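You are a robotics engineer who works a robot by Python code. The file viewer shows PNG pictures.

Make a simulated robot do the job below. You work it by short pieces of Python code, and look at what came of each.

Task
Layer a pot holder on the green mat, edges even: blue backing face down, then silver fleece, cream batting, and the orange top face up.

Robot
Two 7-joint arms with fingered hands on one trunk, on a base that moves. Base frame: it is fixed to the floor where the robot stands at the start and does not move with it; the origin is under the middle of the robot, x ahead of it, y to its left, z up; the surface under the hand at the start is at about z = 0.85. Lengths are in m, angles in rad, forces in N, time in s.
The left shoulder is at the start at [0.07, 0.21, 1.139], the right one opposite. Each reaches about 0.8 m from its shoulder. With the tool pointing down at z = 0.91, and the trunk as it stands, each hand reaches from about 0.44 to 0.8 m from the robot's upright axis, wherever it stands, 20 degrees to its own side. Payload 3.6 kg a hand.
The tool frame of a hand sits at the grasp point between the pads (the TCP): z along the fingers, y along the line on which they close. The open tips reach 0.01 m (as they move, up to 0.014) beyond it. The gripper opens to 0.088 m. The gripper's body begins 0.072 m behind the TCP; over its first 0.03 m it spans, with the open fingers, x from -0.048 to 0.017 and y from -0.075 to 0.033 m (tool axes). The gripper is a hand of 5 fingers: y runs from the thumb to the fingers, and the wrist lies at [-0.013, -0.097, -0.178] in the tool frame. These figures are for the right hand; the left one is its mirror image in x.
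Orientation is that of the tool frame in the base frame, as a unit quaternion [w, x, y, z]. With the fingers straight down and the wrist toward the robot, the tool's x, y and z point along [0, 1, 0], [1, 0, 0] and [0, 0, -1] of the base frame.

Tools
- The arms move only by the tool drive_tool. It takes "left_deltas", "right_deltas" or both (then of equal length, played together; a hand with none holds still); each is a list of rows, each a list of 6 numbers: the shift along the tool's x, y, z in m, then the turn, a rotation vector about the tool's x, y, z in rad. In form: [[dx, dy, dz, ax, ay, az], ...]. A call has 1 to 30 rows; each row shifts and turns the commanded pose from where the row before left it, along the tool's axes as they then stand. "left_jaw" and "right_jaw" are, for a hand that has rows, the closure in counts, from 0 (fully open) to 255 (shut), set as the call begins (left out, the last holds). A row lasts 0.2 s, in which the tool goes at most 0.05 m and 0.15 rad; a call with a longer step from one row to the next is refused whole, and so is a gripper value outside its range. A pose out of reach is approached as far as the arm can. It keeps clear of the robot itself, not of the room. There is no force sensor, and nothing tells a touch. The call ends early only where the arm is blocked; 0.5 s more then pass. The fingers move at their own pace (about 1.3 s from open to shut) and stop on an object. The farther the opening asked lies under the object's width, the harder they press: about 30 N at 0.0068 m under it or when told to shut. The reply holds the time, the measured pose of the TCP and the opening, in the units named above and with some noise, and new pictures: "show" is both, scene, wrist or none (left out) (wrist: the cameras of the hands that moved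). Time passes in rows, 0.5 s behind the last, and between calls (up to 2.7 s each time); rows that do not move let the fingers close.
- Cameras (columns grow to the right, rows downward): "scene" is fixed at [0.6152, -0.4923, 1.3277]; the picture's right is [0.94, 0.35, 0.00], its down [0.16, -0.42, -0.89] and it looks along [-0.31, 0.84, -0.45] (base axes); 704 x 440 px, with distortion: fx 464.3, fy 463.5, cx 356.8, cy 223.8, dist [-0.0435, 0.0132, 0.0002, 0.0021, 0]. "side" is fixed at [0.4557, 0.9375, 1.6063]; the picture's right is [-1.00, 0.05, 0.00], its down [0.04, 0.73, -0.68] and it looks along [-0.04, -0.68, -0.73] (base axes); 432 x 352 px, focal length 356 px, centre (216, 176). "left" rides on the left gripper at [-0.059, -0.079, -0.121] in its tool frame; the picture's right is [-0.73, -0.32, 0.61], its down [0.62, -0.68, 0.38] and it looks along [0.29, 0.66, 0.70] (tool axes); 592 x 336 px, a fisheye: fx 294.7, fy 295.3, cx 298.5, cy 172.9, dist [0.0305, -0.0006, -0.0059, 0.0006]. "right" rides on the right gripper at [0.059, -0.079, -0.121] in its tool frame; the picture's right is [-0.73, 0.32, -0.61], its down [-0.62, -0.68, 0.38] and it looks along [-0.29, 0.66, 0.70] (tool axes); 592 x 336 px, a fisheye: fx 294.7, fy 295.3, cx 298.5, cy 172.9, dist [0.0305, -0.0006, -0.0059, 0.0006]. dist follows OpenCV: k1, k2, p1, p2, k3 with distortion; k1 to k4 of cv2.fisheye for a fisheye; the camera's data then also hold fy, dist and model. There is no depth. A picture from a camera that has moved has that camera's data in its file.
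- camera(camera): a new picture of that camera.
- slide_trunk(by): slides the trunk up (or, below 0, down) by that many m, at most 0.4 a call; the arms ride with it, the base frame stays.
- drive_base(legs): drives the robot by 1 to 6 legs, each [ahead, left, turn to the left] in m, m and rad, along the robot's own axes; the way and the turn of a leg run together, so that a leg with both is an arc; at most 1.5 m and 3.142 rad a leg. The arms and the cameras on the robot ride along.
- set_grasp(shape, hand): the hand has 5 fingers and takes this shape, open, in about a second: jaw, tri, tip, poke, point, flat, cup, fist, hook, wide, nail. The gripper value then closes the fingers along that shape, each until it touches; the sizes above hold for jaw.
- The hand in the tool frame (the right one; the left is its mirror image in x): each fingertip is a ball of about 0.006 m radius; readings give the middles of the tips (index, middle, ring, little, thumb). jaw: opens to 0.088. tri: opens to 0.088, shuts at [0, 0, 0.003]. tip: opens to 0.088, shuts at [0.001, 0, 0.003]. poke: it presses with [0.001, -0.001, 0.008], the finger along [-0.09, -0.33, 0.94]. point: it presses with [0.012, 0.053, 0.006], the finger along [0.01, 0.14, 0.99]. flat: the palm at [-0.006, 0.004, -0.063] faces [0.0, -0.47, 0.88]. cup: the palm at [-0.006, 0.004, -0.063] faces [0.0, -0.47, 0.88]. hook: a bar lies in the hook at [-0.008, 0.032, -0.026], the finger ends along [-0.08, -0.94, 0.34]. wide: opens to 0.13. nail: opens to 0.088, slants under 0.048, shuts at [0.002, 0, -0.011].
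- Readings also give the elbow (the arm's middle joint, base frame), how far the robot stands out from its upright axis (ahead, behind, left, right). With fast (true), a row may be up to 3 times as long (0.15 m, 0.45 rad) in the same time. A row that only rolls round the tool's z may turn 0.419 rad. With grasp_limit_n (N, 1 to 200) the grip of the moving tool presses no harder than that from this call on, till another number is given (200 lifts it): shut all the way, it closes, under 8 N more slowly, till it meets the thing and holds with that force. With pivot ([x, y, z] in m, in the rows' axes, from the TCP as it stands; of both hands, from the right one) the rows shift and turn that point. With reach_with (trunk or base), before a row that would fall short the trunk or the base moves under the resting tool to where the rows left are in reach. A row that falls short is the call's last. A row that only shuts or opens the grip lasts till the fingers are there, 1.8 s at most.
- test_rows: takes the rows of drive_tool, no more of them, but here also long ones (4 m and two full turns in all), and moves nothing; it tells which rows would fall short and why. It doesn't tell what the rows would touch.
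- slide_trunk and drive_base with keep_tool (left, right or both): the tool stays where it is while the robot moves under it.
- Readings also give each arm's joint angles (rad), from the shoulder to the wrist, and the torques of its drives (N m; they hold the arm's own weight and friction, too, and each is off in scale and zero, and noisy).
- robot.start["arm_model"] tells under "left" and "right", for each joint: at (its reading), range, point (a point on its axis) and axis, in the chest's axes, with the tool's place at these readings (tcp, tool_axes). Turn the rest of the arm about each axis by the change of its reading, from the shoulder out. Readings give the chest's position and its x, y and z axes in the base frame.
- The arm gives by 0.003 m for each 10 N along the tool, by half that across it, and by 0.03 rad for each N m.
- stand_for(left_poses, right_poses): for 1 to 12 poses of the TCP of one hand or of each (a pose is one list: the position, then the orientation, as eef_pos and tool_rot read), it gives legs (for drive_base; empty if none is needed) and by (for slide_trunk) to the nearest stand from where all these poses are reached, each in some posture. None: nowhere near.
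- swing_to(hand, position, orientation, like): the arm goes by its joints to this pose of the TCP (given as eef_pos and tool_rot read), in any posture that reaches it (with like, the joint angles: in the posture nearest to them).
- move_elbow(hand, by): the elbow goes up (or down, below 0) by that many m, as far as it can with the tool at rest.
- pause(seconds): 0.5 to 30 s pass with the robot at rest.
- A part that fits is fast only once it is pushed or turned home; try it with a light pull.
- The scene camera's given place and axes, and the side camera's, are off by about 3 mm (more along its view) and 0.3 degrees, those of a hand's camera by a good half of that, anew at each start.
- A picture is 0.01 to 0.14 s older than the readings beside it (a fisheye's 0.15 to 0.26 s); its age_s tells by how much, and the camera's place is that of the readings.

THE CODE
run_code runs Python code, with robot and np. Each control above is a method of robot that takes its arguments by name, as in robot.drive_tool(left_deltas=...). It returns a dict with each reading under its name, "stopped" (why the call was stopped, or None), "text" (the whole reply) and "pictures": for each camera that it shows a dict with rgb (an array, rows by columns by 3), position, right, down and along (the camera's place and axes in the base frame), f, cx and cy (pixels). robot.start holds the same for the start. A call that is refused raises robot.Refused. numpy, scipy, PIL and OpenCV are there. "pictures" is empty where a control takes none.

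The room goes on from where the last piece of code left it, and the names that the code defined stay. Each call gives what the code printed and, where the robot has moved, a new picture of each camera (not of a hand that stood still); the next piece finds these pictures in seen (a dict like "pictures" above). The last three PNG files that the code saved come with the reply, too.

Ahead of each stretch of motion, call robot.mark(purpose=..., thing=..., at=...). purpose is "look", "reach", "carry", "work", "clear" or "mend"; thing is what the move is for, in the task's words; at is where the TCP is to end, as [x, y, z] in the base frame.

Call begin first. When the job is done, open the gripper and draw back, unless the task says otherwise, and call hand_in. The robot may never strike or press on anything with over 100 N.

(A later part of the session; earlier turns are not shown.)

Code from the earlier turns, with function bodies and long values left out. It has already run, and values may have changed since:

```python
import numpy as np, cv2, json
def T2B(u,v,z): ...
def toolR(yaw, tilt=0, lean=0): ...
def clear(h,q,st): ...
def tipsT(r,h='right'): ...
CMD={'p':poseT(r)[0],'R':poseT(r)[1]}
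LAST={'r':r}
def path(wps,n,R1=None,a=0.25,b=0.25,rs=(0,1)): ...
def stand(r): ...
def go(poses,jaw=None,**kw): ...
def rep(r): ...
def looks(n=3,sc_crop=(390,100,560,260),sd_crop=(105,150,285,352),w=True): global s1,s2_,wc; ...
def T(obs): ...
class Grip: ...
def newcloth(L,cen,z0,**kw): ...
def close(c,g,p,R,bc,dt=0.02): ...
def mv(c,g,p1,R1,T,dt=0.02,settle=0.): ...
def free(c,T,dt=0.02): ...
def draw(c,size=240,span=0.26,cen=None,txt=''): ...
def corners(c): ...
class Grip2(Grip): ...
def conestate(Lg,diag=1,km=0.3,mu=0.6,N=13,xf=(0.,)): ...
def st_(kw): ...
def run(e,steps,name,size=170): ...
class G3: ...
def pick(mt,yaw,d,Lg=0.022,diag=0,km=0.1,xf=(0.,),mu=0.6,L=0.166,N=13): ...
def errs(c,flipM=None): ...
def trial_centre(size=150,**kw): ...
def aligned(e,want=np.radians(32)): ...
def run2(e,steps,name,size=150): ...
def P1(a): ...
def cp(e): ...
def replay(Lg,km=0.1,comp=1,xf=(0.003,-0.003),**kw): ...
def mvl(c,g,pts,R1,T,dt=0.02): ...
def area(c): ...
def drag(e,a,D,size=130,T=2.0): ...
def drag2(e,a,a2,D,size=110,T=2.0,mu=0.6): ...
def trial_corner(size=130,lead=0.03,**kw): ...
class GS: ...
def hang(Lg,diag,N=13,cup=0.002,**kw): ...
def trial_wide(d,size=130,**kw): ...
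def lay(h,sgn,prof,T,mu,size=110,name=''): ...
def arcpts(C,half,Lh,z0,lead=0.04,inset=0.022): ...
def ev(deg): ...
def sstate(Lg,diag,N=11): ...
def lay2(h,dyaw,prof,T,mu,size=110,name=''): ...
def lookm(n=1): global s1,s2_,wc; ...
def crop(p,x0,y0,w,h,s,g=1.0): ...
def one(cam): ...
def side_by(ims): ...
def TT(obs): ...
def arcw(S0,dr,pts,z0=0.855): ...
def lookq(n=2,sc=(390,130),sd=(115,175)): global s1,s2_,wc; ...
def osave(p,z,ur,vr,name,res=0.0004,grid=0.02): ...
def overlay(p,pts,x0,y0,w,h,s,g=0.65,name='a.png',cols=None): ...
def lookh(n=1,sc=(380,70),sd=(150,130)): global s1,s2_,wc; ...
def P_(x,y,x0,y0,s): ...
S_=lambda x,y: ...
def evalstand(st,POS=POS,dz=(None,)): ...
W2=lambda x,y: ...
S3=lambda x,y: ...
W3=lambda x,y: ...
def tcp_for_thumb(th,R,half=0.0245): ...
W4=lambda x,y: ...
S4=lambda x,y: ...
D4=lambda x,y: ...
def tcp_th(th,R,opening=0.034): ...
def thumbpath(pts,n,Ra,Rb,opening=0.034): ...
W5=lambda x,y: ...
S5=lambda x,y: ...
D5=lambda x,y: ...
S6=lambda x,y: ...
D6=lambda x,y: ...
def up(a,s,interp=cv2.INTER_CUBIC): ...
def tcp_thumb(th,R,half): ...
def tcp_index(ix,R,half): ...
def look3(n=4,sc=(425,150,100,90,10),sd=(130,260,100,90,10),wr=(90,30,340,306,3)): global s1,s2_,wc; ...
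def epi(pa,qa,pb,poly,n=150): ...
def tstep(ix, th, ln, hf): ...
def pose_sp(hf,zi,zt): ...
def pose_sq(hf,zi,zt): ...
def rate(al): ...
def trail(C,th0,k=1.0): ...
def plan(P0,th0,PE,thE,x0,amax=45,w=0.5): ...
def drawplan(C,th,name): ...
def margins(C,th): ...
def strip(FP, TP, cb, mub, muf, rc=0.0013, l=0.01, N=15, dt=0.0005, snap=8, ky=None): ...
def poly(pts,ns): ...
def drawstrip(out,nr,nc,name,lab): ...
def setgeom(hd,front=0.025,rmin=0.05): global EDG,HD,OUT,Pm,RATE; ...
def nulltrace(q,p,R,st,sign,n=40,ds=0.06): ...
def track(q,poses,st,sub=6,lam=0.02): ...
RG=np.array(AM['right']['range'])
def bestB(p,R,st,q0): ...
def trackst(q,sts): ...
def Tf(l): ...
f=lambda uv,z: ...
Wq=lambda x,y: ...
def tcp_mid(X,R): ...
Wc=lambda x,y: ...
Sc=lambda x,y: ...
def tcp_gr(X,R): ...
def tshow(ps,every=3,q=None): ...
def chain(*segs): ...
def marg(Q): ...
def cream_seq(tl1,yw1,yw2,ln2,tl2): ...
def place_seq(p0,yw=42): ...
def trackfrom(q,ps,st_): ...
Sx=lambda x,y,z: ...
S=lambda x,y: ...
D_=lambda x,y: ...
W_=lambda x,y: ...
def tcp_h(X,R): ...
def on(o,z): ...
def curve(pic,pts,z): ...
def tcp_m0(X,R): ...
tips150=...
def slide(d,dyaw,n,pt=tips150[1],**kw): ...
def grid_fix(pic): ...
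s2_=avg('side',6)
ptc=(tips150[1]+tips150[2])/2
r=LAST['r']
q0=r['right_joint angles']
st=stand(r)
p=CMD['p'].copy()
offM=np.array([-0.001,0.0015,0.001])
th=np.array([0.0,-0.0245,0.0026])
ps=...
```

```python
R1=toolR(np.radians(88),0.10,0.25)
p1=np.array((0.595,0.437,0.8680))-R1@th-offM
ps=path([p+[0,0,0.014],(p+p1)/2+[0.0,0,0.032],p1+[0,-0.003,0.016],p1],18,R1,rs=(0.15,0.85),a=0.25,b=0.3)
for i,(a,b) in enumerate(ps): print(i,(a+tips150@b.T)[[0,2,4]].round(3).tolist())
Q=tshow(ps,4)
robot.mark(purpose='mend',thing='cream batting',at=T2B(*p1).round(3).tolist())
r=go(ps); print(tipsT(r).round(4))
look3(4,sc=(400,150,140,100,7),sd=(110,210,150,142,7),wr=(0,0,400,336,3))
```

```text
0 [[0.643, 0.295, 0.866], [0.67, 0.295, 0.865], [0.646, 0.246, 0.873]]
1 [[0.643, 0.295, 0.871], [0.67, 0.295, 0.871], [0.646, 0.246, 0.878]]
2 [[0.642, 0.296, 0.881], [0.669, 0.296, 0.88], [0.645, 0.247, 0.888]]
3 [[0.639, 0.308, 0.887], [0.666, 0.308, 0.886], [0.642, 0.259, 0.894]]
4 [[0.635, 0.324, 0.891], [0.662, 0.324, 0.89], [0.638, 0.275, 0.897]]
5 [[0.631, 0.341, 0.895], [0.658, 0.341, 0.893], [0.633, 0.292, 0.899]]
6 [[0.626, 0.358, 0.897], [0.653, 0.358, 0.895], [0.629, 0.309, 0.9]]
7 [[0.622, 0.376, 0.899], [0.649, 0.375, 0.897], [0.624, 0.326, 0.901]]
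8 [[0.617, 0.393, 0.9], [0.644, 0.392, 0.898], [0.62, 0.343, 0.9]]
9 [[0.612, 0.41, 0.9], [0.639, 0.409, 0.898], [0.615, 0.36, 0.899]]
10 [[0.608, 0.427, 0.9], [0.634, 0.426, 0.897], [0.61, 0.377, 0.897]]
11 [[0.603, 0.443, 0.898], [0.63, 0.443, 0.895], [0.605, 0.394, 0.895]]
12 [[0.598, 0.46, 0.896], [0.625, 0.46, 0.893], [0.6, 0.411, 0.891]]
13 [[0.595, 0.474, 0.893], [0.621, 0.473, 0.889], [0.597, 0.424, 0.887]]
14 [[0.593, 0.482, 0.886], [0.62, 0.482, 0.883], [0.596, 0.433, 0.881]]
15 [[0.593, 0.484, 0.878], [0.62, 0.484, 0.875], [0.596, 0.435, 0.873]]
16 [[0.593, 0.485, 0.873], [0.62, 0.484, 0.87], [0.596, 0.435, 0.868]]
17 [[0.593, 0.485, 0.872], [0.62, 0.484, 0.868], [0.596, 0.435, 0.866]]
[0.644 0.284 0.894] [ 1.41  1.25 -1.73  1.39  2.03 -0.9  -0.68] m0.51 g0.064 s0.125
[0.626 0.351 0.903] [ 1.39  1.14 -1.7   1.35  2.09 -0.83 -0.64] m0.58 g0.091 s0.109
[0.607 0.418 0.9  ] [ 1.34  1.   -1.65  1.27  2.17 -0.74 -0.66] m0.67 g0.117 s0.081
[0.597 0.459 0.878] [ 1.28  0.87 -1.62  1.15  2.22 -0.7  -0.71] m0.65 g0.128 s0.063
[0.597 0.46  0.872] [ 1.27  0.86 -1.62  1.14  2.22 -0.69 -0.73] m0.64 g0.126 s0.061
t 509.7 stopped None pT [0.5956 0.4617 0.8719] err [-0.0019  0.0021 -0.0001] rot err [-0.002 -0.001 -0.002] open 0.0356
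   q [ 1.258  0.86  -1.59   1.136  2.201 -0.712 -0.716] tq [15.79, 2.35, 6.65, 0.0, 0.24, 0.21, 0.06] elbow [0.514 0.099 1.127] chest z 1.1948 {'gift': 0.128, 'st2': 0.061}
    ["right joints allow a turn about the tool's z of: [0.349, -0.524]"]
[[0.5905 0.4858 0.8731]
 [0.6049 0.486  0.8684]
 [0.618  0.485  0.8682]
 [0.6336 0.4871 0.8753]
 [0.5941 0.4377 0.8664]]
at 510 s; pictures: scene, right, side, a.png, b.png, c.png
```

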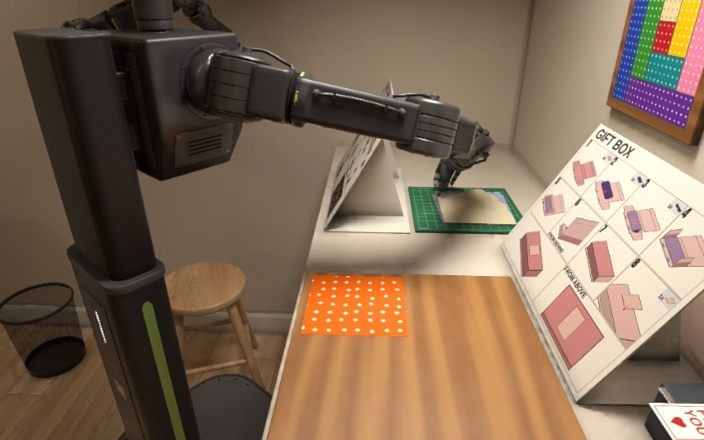

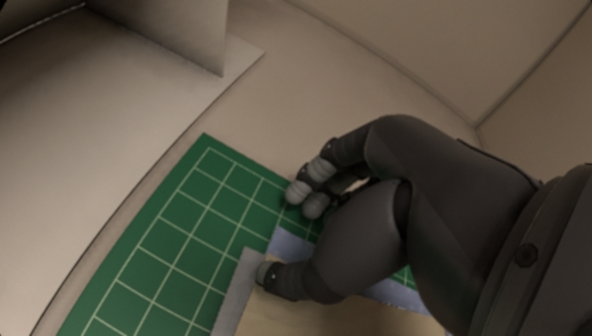

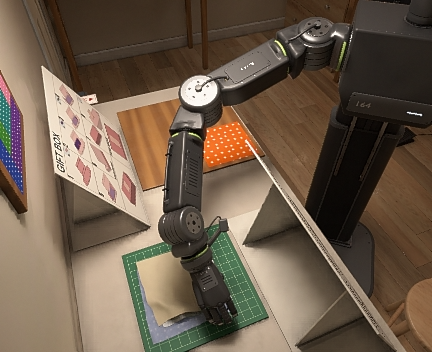

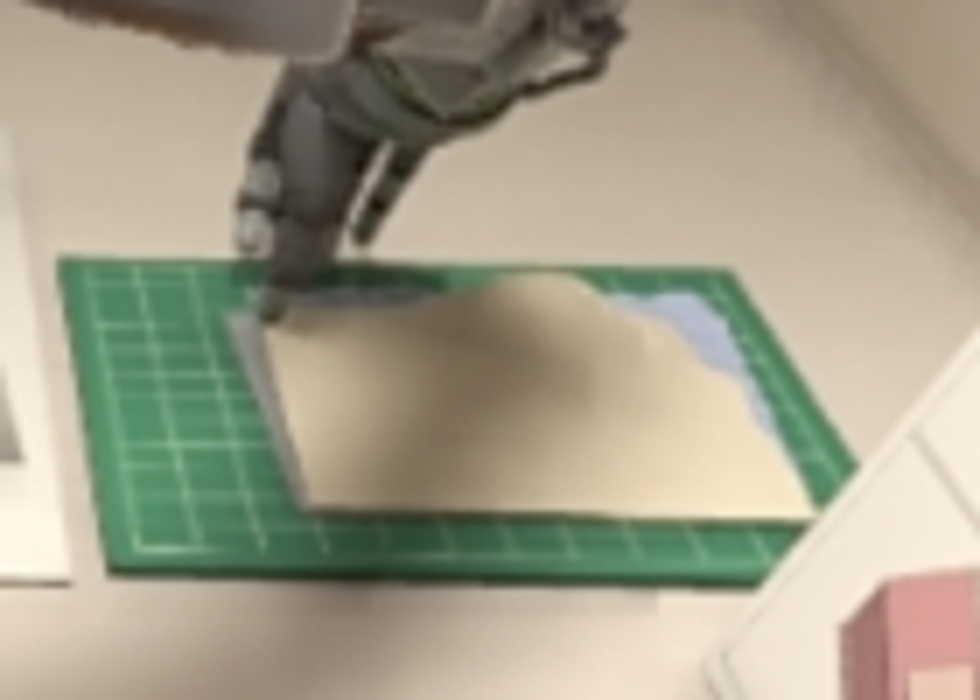

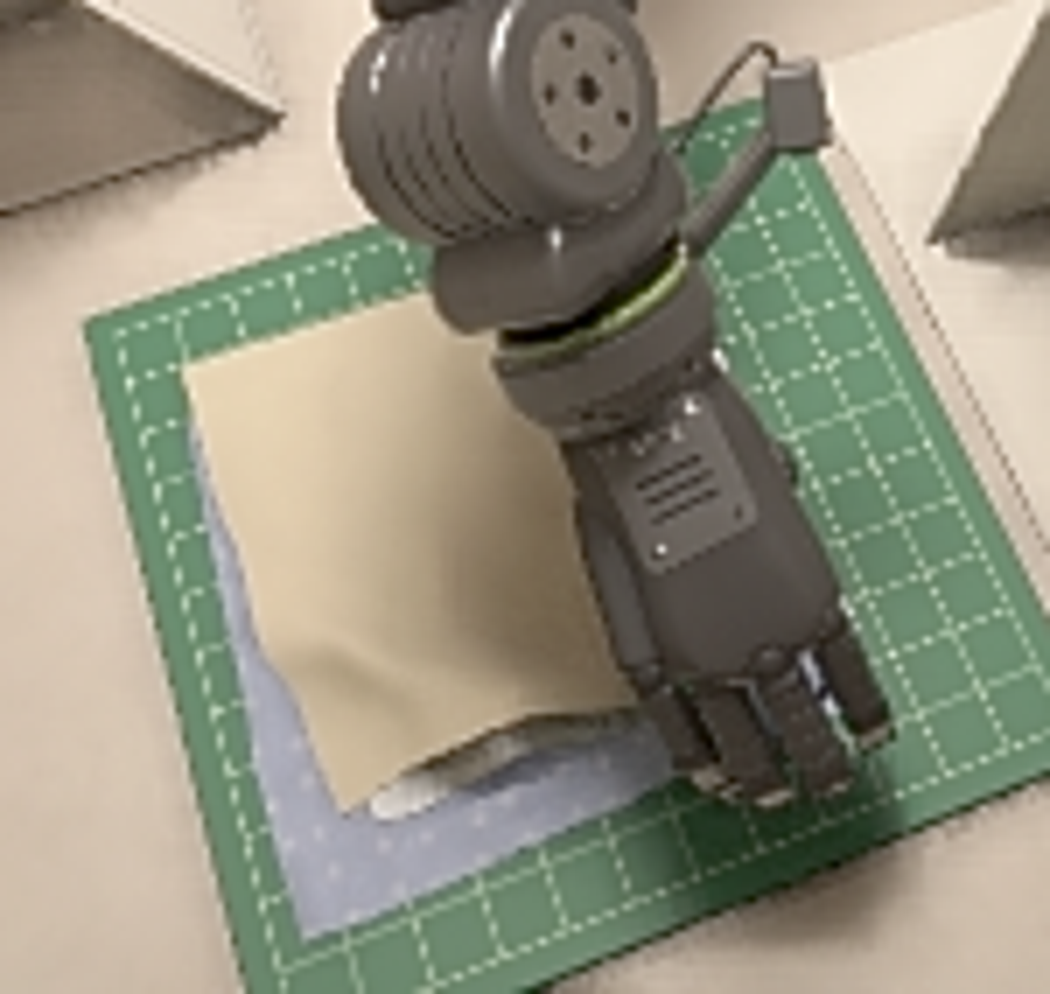

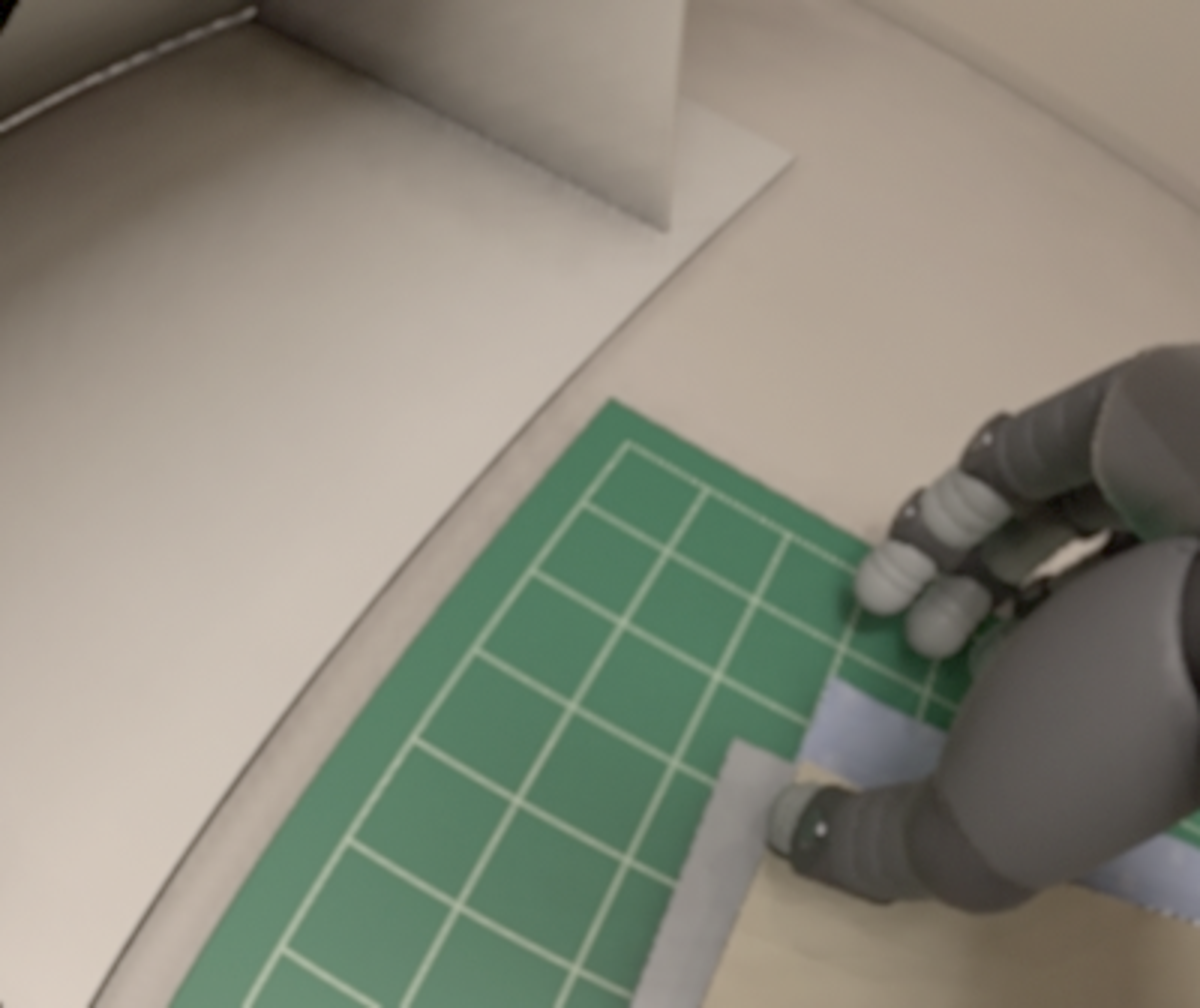

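```python
print('cream A',on(W_(797,762),0.860),'silver A',on(W_(736,740),0.858),'blue A',on(W_(836,677),0.855))
p=CMD['p'].copy()
ps=chain(([p+[0.001,0,-0.0020]],3,None,{}),([p+[-0.009,-0.0015,-0.0024]],7,None,{}))
robot.mark(purpose='mend',thing='cream batting',at=T2B(*ps[-1][0]).round(3).tolist())
r=go(ps); print(tipsT(r).round(4))
look3(4,sc=(400,150,140,100,7),sd=(110,210,150,142,7),wr=(0,0,400,336,3))
```

```text
cream A [0.5929 0.4458 0.86  ] silver A [0.5816 0.4452 0.858 ] blue A [0.5948 0.4699 0.855 ]
t 512.2 stopped None pT [0.5879 0.4598 0.8724] err [-0.0006  0.0017  0.0028] rot err [-0.001 -0.005 -0.004] open 0.0361
   q [ 1.286  0.874 -1.648  1.185  2.213 -0.672 -0.696] tq [14.46, 0.93, 6.08, -0.09, 0.31, 0.08, 0.08] elbow [0.514 0.096 1.131] chest z 1.1943 {'gift': 0.132, 'st2': 0.061}
    ["right joints allow a turn about the tool's z of: [0.349, -0.698]"]
[[0.5827 0.4839 0.8735]
 [0.5971 0.4841 0.8689]
 [0.6103 0.4831 0.8688]
 [0.6259 0.4852 0.8759]
 [0.5864 0.4358 0.8669]]
at 512 s; pictures: scene, right, side, a.png, b.png, c.png
```

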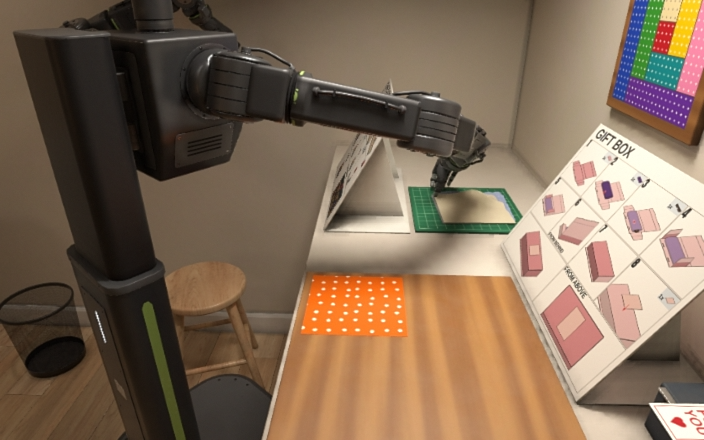

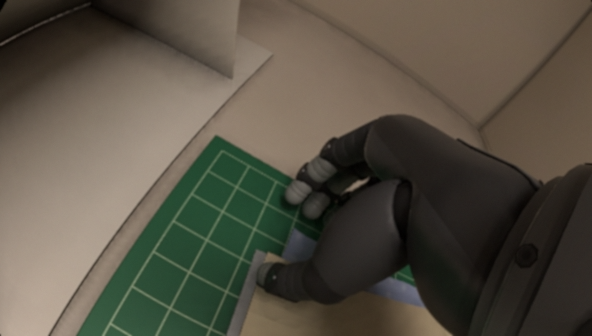

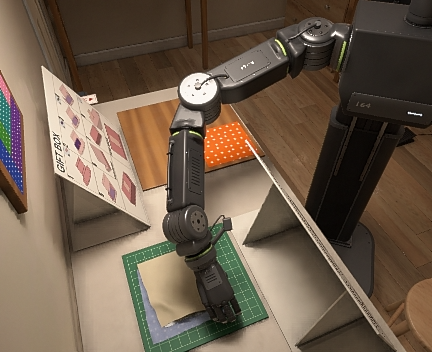

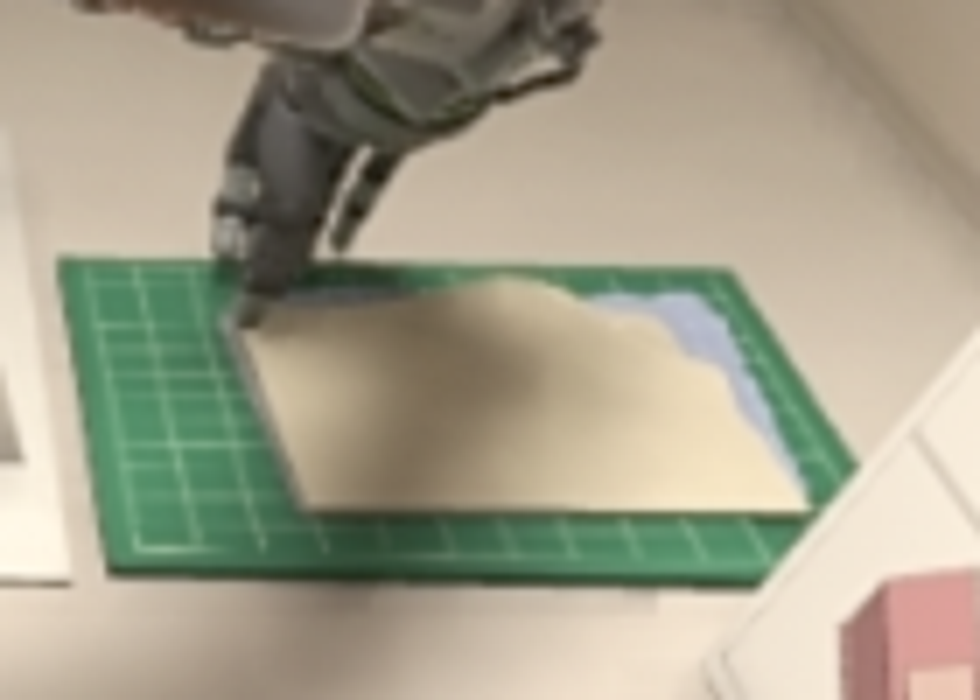

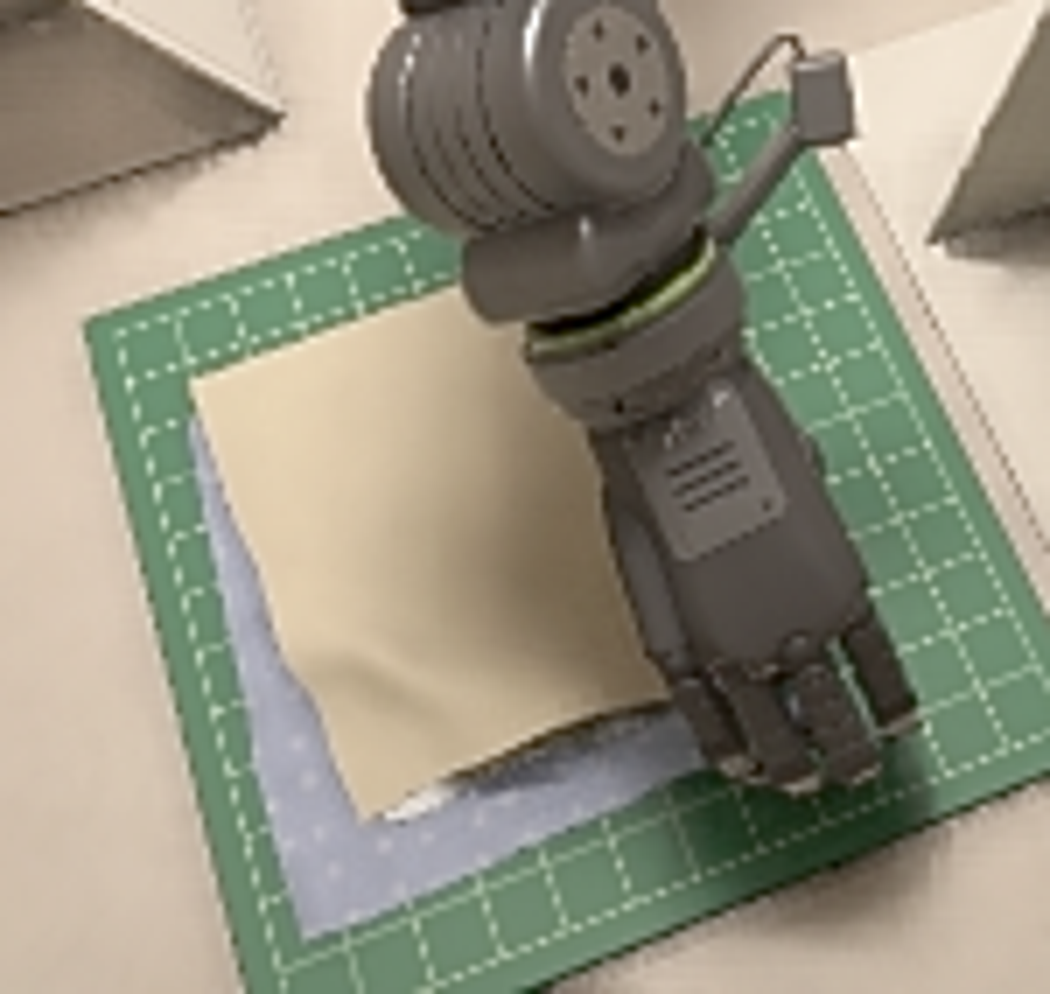

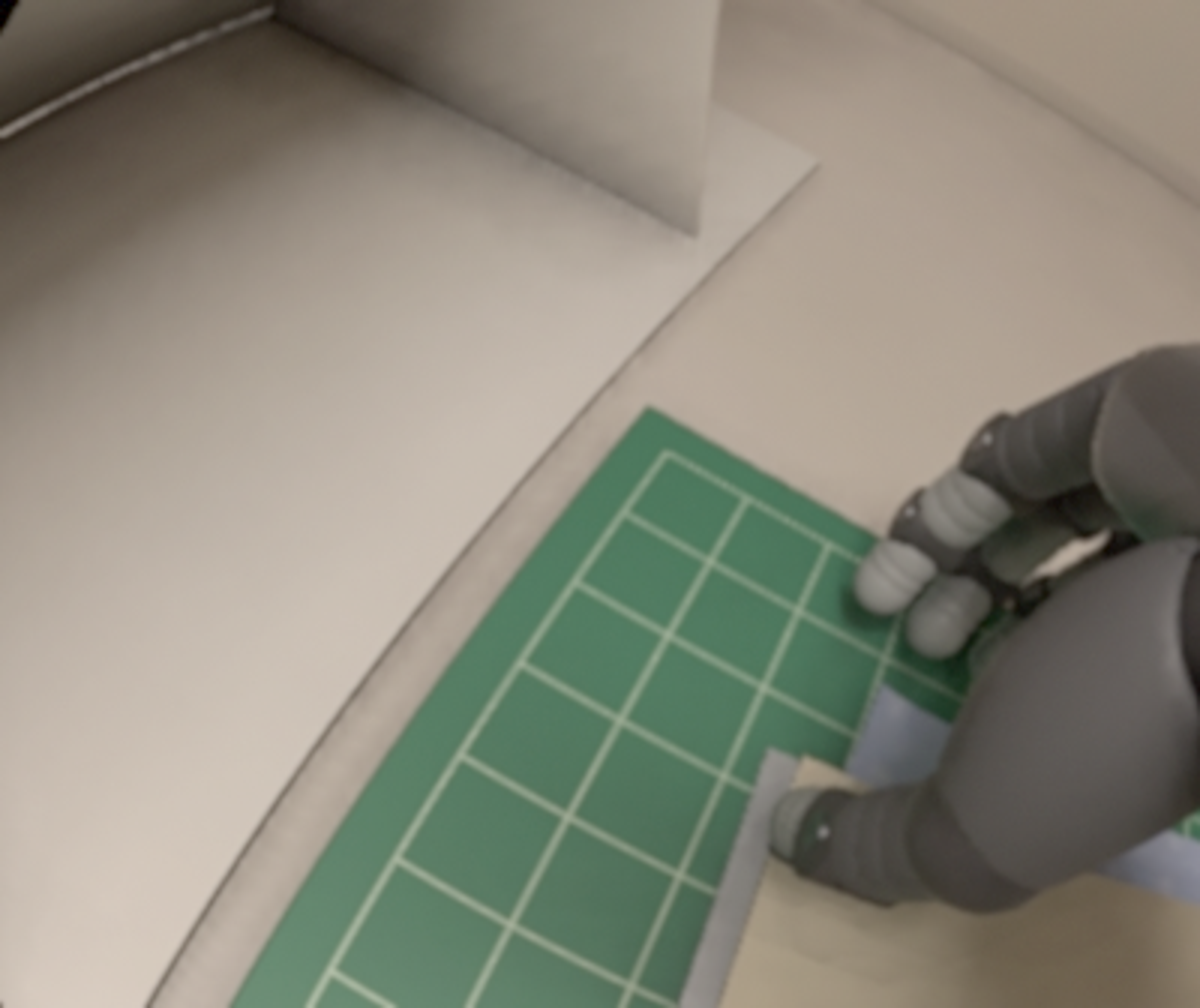

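```python
print('cream A',on(W_(802,756),0.860),'silver A',on(W_(767,748),0.858),'blue A',on(W_(884,685),0.855))
print('cream C',on(D_(189,379),0.860),'B',on(D_(367,820),0.860),'silver B',on(D_(385,820),0.858),'D scene',on(S(306,511),0.860),'silver D',on(S(298,509),0.858))
osave(s2_,0.860,(0.56,0.79),(0.27,0.50),'a.png',0.00025,0.02)
```

```text
cream A [0.5848 0.447  0.86  ] silver A [0.5788 0.4463 0.858 ] blue A [0.596  0.4732 0.855 ]
cream C [0.7506 0.2904 0.86  ] B [0.7353 0.451  0.86  ] silver B [0.7304 0.4522 0.858 ] D scene [0.59   0.2833 0.86  ] silver D [0.5883 0.2887 0.858 ]
at 512 s; pictures: a.png
```

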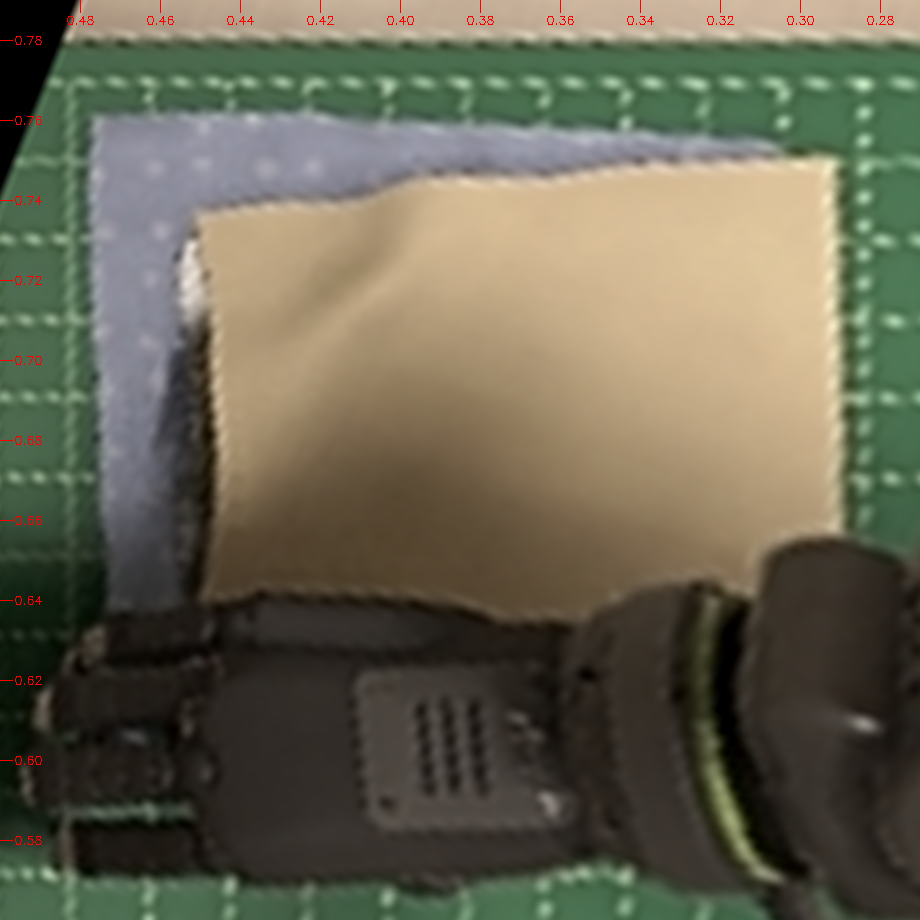

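```python
p=CMD['p'].copy()
ps=path([p+[-0.0048,0.0003,0.0003]],4,None)
robot.mark(purpose='mend',thing='cream batting',at=T2B(*ps[-1][0]).round(3).tolist())
r=go(ps); print(tipsT(r).round(4))
look3(4,sc=(400,150,140,100,7),sd=(110,210,150,142,7),wr=(0,0,400,336,3))
osave(s2_,0.860,(0.56,0.79),(0.27,0.50),'b.png',0.00025,0.02)
```

```text
t 513.4 stopped None pT [0.5825 0.4591 0.872 ] err [-0.0012  0.0007  0.0021] rot err [-0.001 -0.005 -0.004] open 0.0367
   q [ 1.29   0.885 -1.656  1.216  2.199 -0.654 -0.675] tq [15.98, 2.23, 5.99, 0.01, 0.22, 0.15, 0.11] elbow [0.512 0.093 1.134] chest z 1.1943 {'gift': 0.135, 'st2': 0.061}
    ["right joints allow a turn about the tool's z of: [0.175, -0.698]"]
[[0.5774 0.4831 0.8731]
 [0.5918 0.4834 0.8685]
 [0.605  0.4824 0.8684]
 [0.6205 0.4845 0.8755]
 [0.5811 0.435  0.8665]]
at 513 s; pictures: scene, right, side, a.png, c.png, b.png
```

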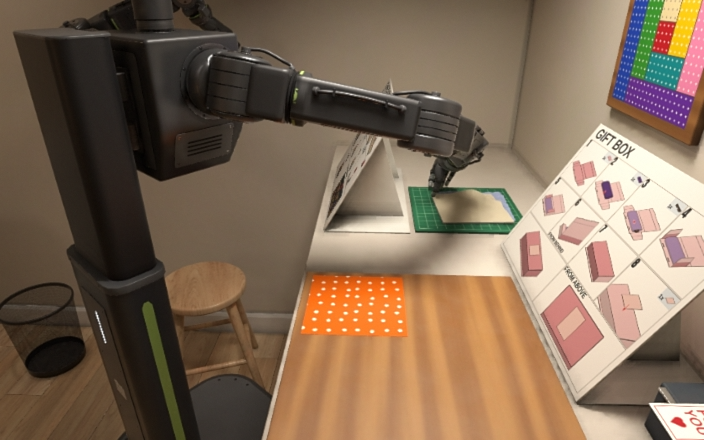

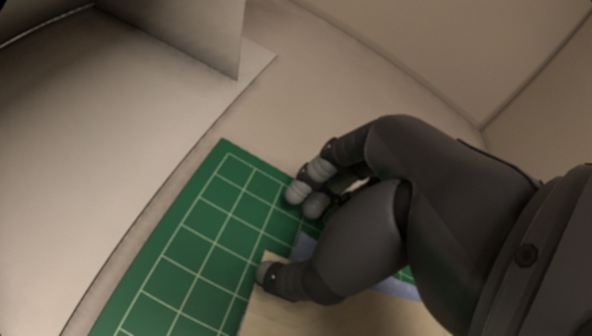

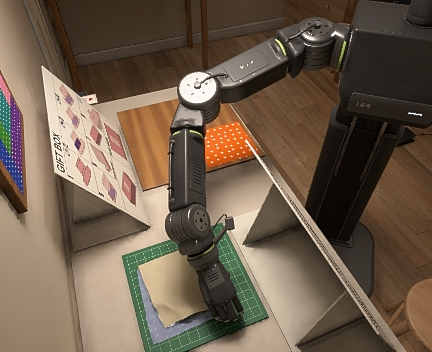

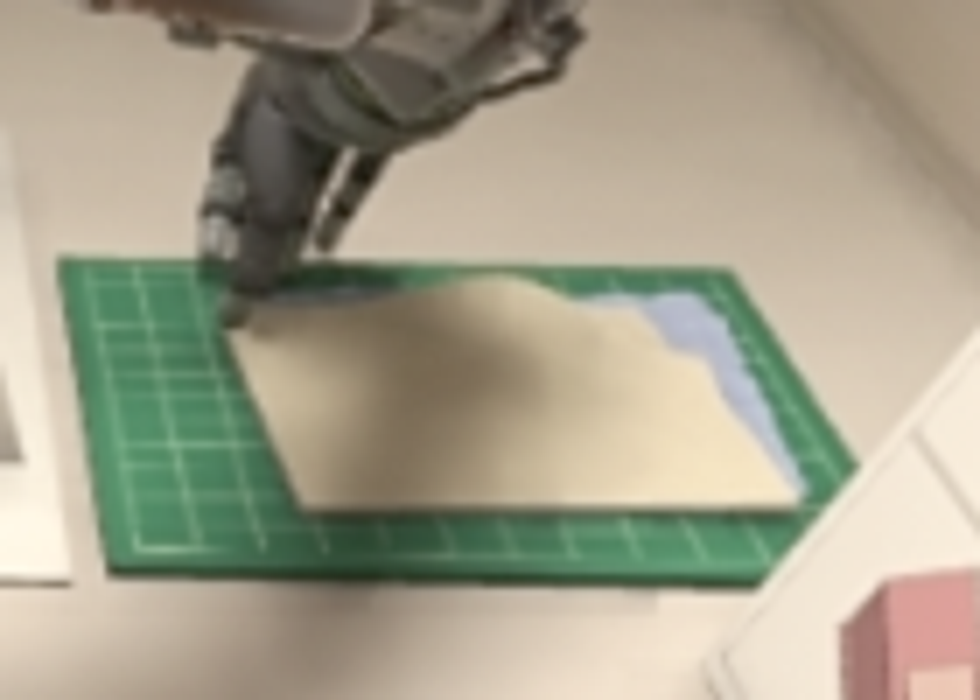

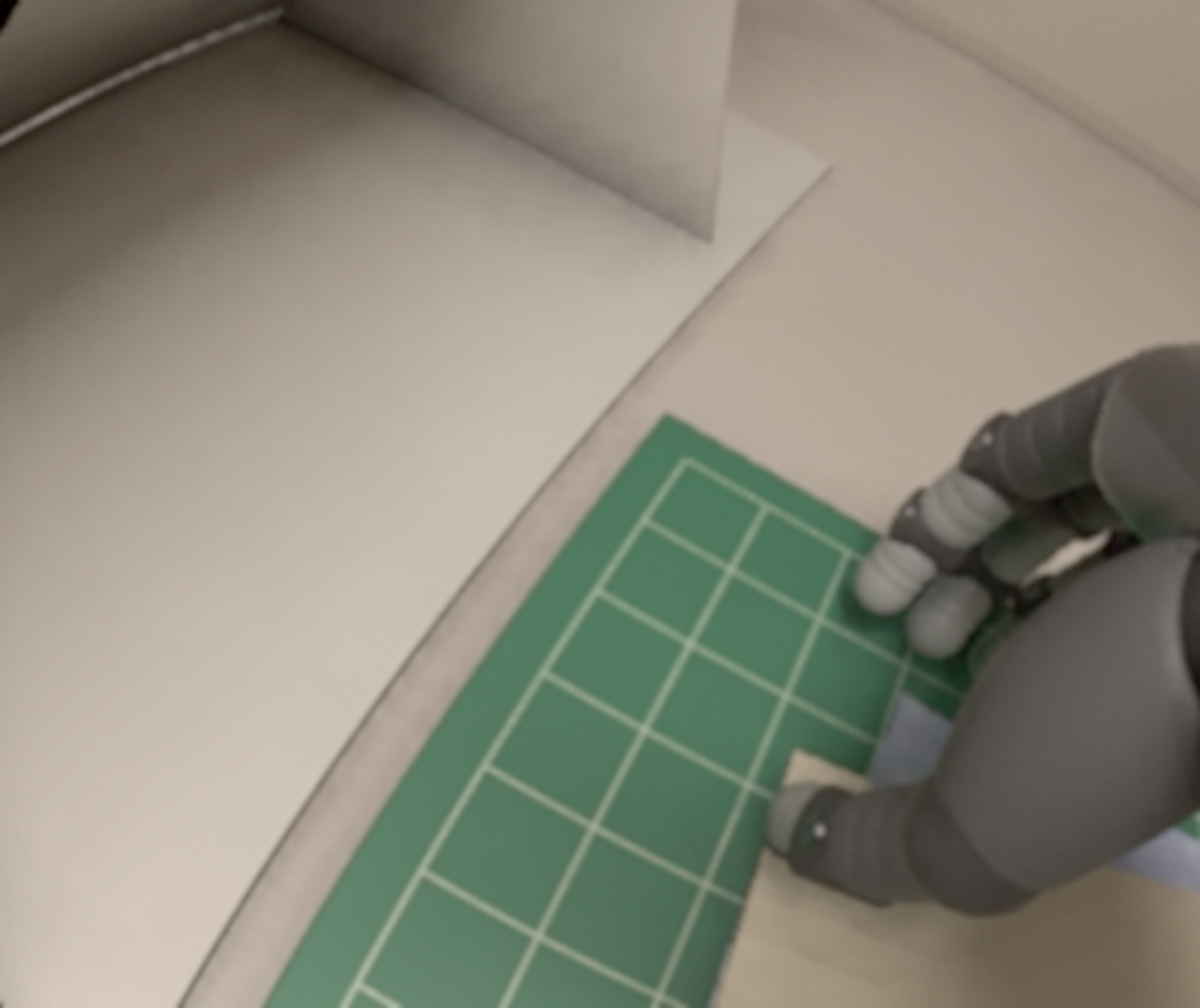

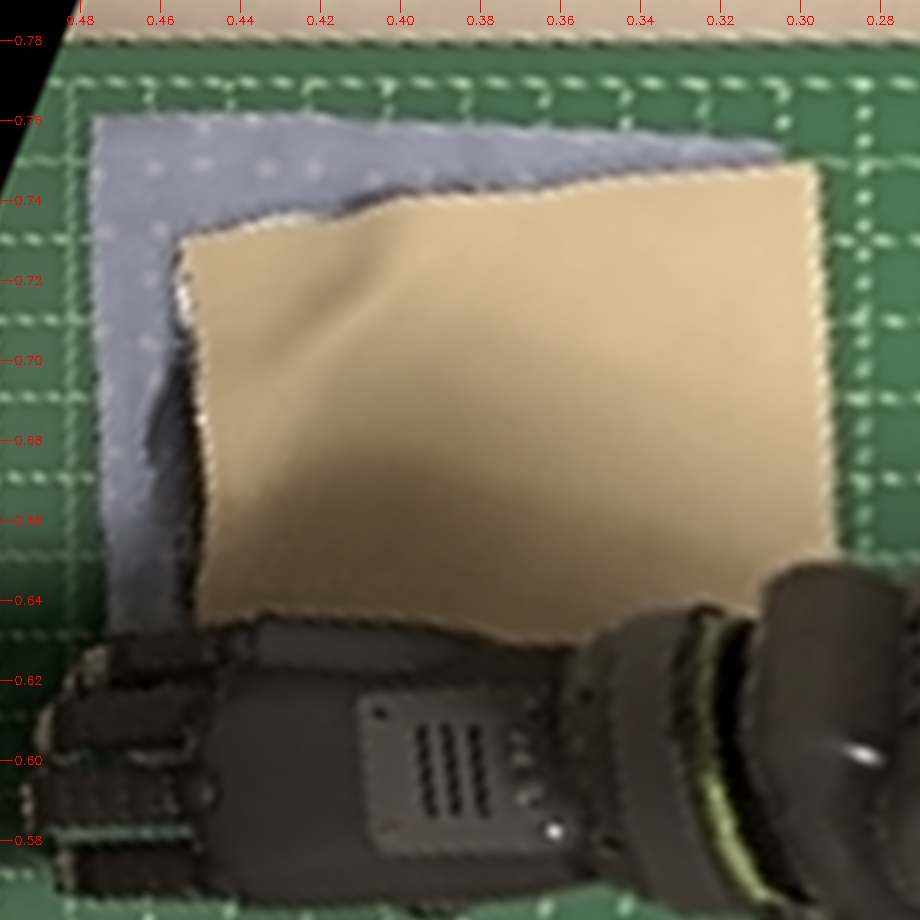

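```python
r=LAST['r']; p=CMD['p'].copy()
offM=np.array([-0.001,0.0015,0.0008])
R1=toolR(np.radians(50),-0.13,0.11)
p1=np.array((0.698,0.4355,0.8648))-R1@tips150[1]-offM
ps=path([p+[0,0,0.013],(p+p1)/2+[-0.005,0,0.034],p1+[-0.001,0,0.024],p1],18,R1,rs=(0.12,0.75),a=0.25,b=0.4)
for i,(a,b) in enumerate(ps): print(i,(a+tips150@b.T)[[0,2,4]].round(3).tolist())
Q=tshow(ps,3)
ps2=chain(([p+[0,0,0.013],(p+p1)/2+[-0.005,0,0.034],p1+[-0.001,0,0.024],p1],18,R1,dict(rs=(0.12,0.75))),([p1+[0.018,0.016,0]],3,toolR(np.radians(46.5),-0.13,0.11),{}))
Q=tshow(ps2,21)
```

```text
0 [[0.579, 0.483, 0.871], [0.606, 0.483, 0.868], [0.582, 0.434, 0.866]]
1 [[0.579, 0.483, 0.875], [0.606, 0.483, 0.872], [0.582, 0.434, 0.87]]
2 [[0.579, 0.483, 0.882], [0.606, 0.483, 0.878], [0.582, 0.434, 0.876]]
3 [[0.584, 0.482, 0.889], [0.611, 0.481, 0.886], [0.585, 0.432, 0.885]]
4 [[0.595, 0.478, 0.895], [0.621, 0.475, 0.892], [0.592, 0.429, 0.892]]
5 [[0.607, 0.473, 0.898], [0.633, 0.468, 0.896], [0.6, 0.424, 0.897]]
6 [[0.62, 0.469, 0.9], [0.646, 0.461, 0.898], [0.608, 0.42, 0.901]]
7 [[0.633, 0.464, 0.9], [0.658, 0.453, 0.899], [0.618, 0.416, 0.902]]
8 [[0.647, 0.459, 0.899], [0.67, 0.446, 0.898], [0.627, 0.413, 0.902]]
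9 [[0.66, 0.454, 0.897], [0.683, 0.439, 0.896], [0.636, 0.41, 0.902]]
10 [[0.673, 0.448, 0.895], [0.694, 0.432, 0.895], [0.646, 0.407, 0.901]]
11 [[0.683, 0.445, 0.892], [0.704, 0.428, 0.892], [0.655, 0.404, 0.898]]
12 [[0.688, 0.443, 0.885], [0.709, 0.426, 0.885], [0.66, 0.403, 0.892]]
13 [[0.689, 0.443, 0.878], [0.71, 0.426, 0.878], [0.66, 0.403, 0.884]]
14 [[0.689, 0.443, 0.872], [0.71, 0.426, 0.872], [0.66, 0.403, 0.878]]
15 [[0.689, 0.443, 0.868], [0.71, 0.426, 0.868], [0.66, 0.403, 0.874]]
16 [[0.689, 0.443, 0.865], [0.71, 0.426, 0.865], [0.66, 0.403, 0.872]]
17 [[0.689, 0.443, 0.864], [0.71, 0.426, 0.865], [0.66, 0.403, 0.871]]
[0.584 0.458 0.882] [ 1.32  0.9  -1.66  1.24  2.19 -0.66 -0.65] m0.68 g0.139 s0.062
[0.606 0.448 0.901] [ 1.47  0.94 -1.82  1.32  2.   -0.6  -0.27] m0.74 g0.150 s0.065
[0.639 0.435 0.904] [ 1.61  0.92 -2.    1.31  1.77 -0.59  0.18] m0.57 g0.156 s0.068
[0.672 0.423 0.898] [ 1.65  0.86 -2.08  1.23  1.65 -0.64  0.44] m0.49 g0.154 s0.069
[0.677 0.422 0.878] [ 1.59  0.84 -2.07  1.18  1.68 -0.61  0.4 ] m0.49 g0.143 s0.064
[0.677 0.422 0.871] [ 1.58  0.84 -2.07  1.16  1.68 -0.59  0.39] m0.50 g0.140 s0.061
[0.677 0.422 0.871] [ 1.58  0.84 -2.07  1.16  1.68 -0.59  0.39] m0.50 g0.140 s0.061
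[0.695 0.438 0.871] [ 1.54  0.76 -2.04  1.01  1.74 -0.62  0.37] m0.53 g0.143 s0.047
[0.695 0.438 0.871] [ 1.54  0.76 -2.04  1.01  1.74 -0.62  0.37] m0.53 g0.143 s0.047
at 513 s; pictures: none, as the robot has not moved
```

```python
robot.mark(purpose='work',thing='cream batting',at=T2B(*p1).round(3).tolist())
r=go(ps); print(tipsT(r).round(4))
look3(4,sc=(400,150,140,100,7),sd=(110,210,150,142,7),wr=(0,0,400,336,3))
```

```text
t 517.1 stopped None pT [0.6765 0.4239 0.8733] err [-0.0005  0.0022  0.0025] rot err [-0.005 -0.001 -0.006] open 0.0368
   q [ 1.55   0.841 -2.032  1.157  1.665 -0.604  0.389] tq [15.22, -0.51, 5.24, -1.33, -0.04, 0.16, 0.12] elbow [0.519 0.111 1.176] chest z 1.1965 {'gift': 0.139, 'st2': 0.062}
    ["right joints allow a turn about the tool's z of: [1.571, -0.873]"]
[[0.6871 0.4455 0.8683]
 [0.6985 0.4359 0.8656]
 [0.7083 0.4273 0.8674]
 [0.7222 0.4214 0.8758]
 [0.6606 0.405  0.8733]]
at 517 s; pictures: scene, right, side, a.png, b.png, c.png
```

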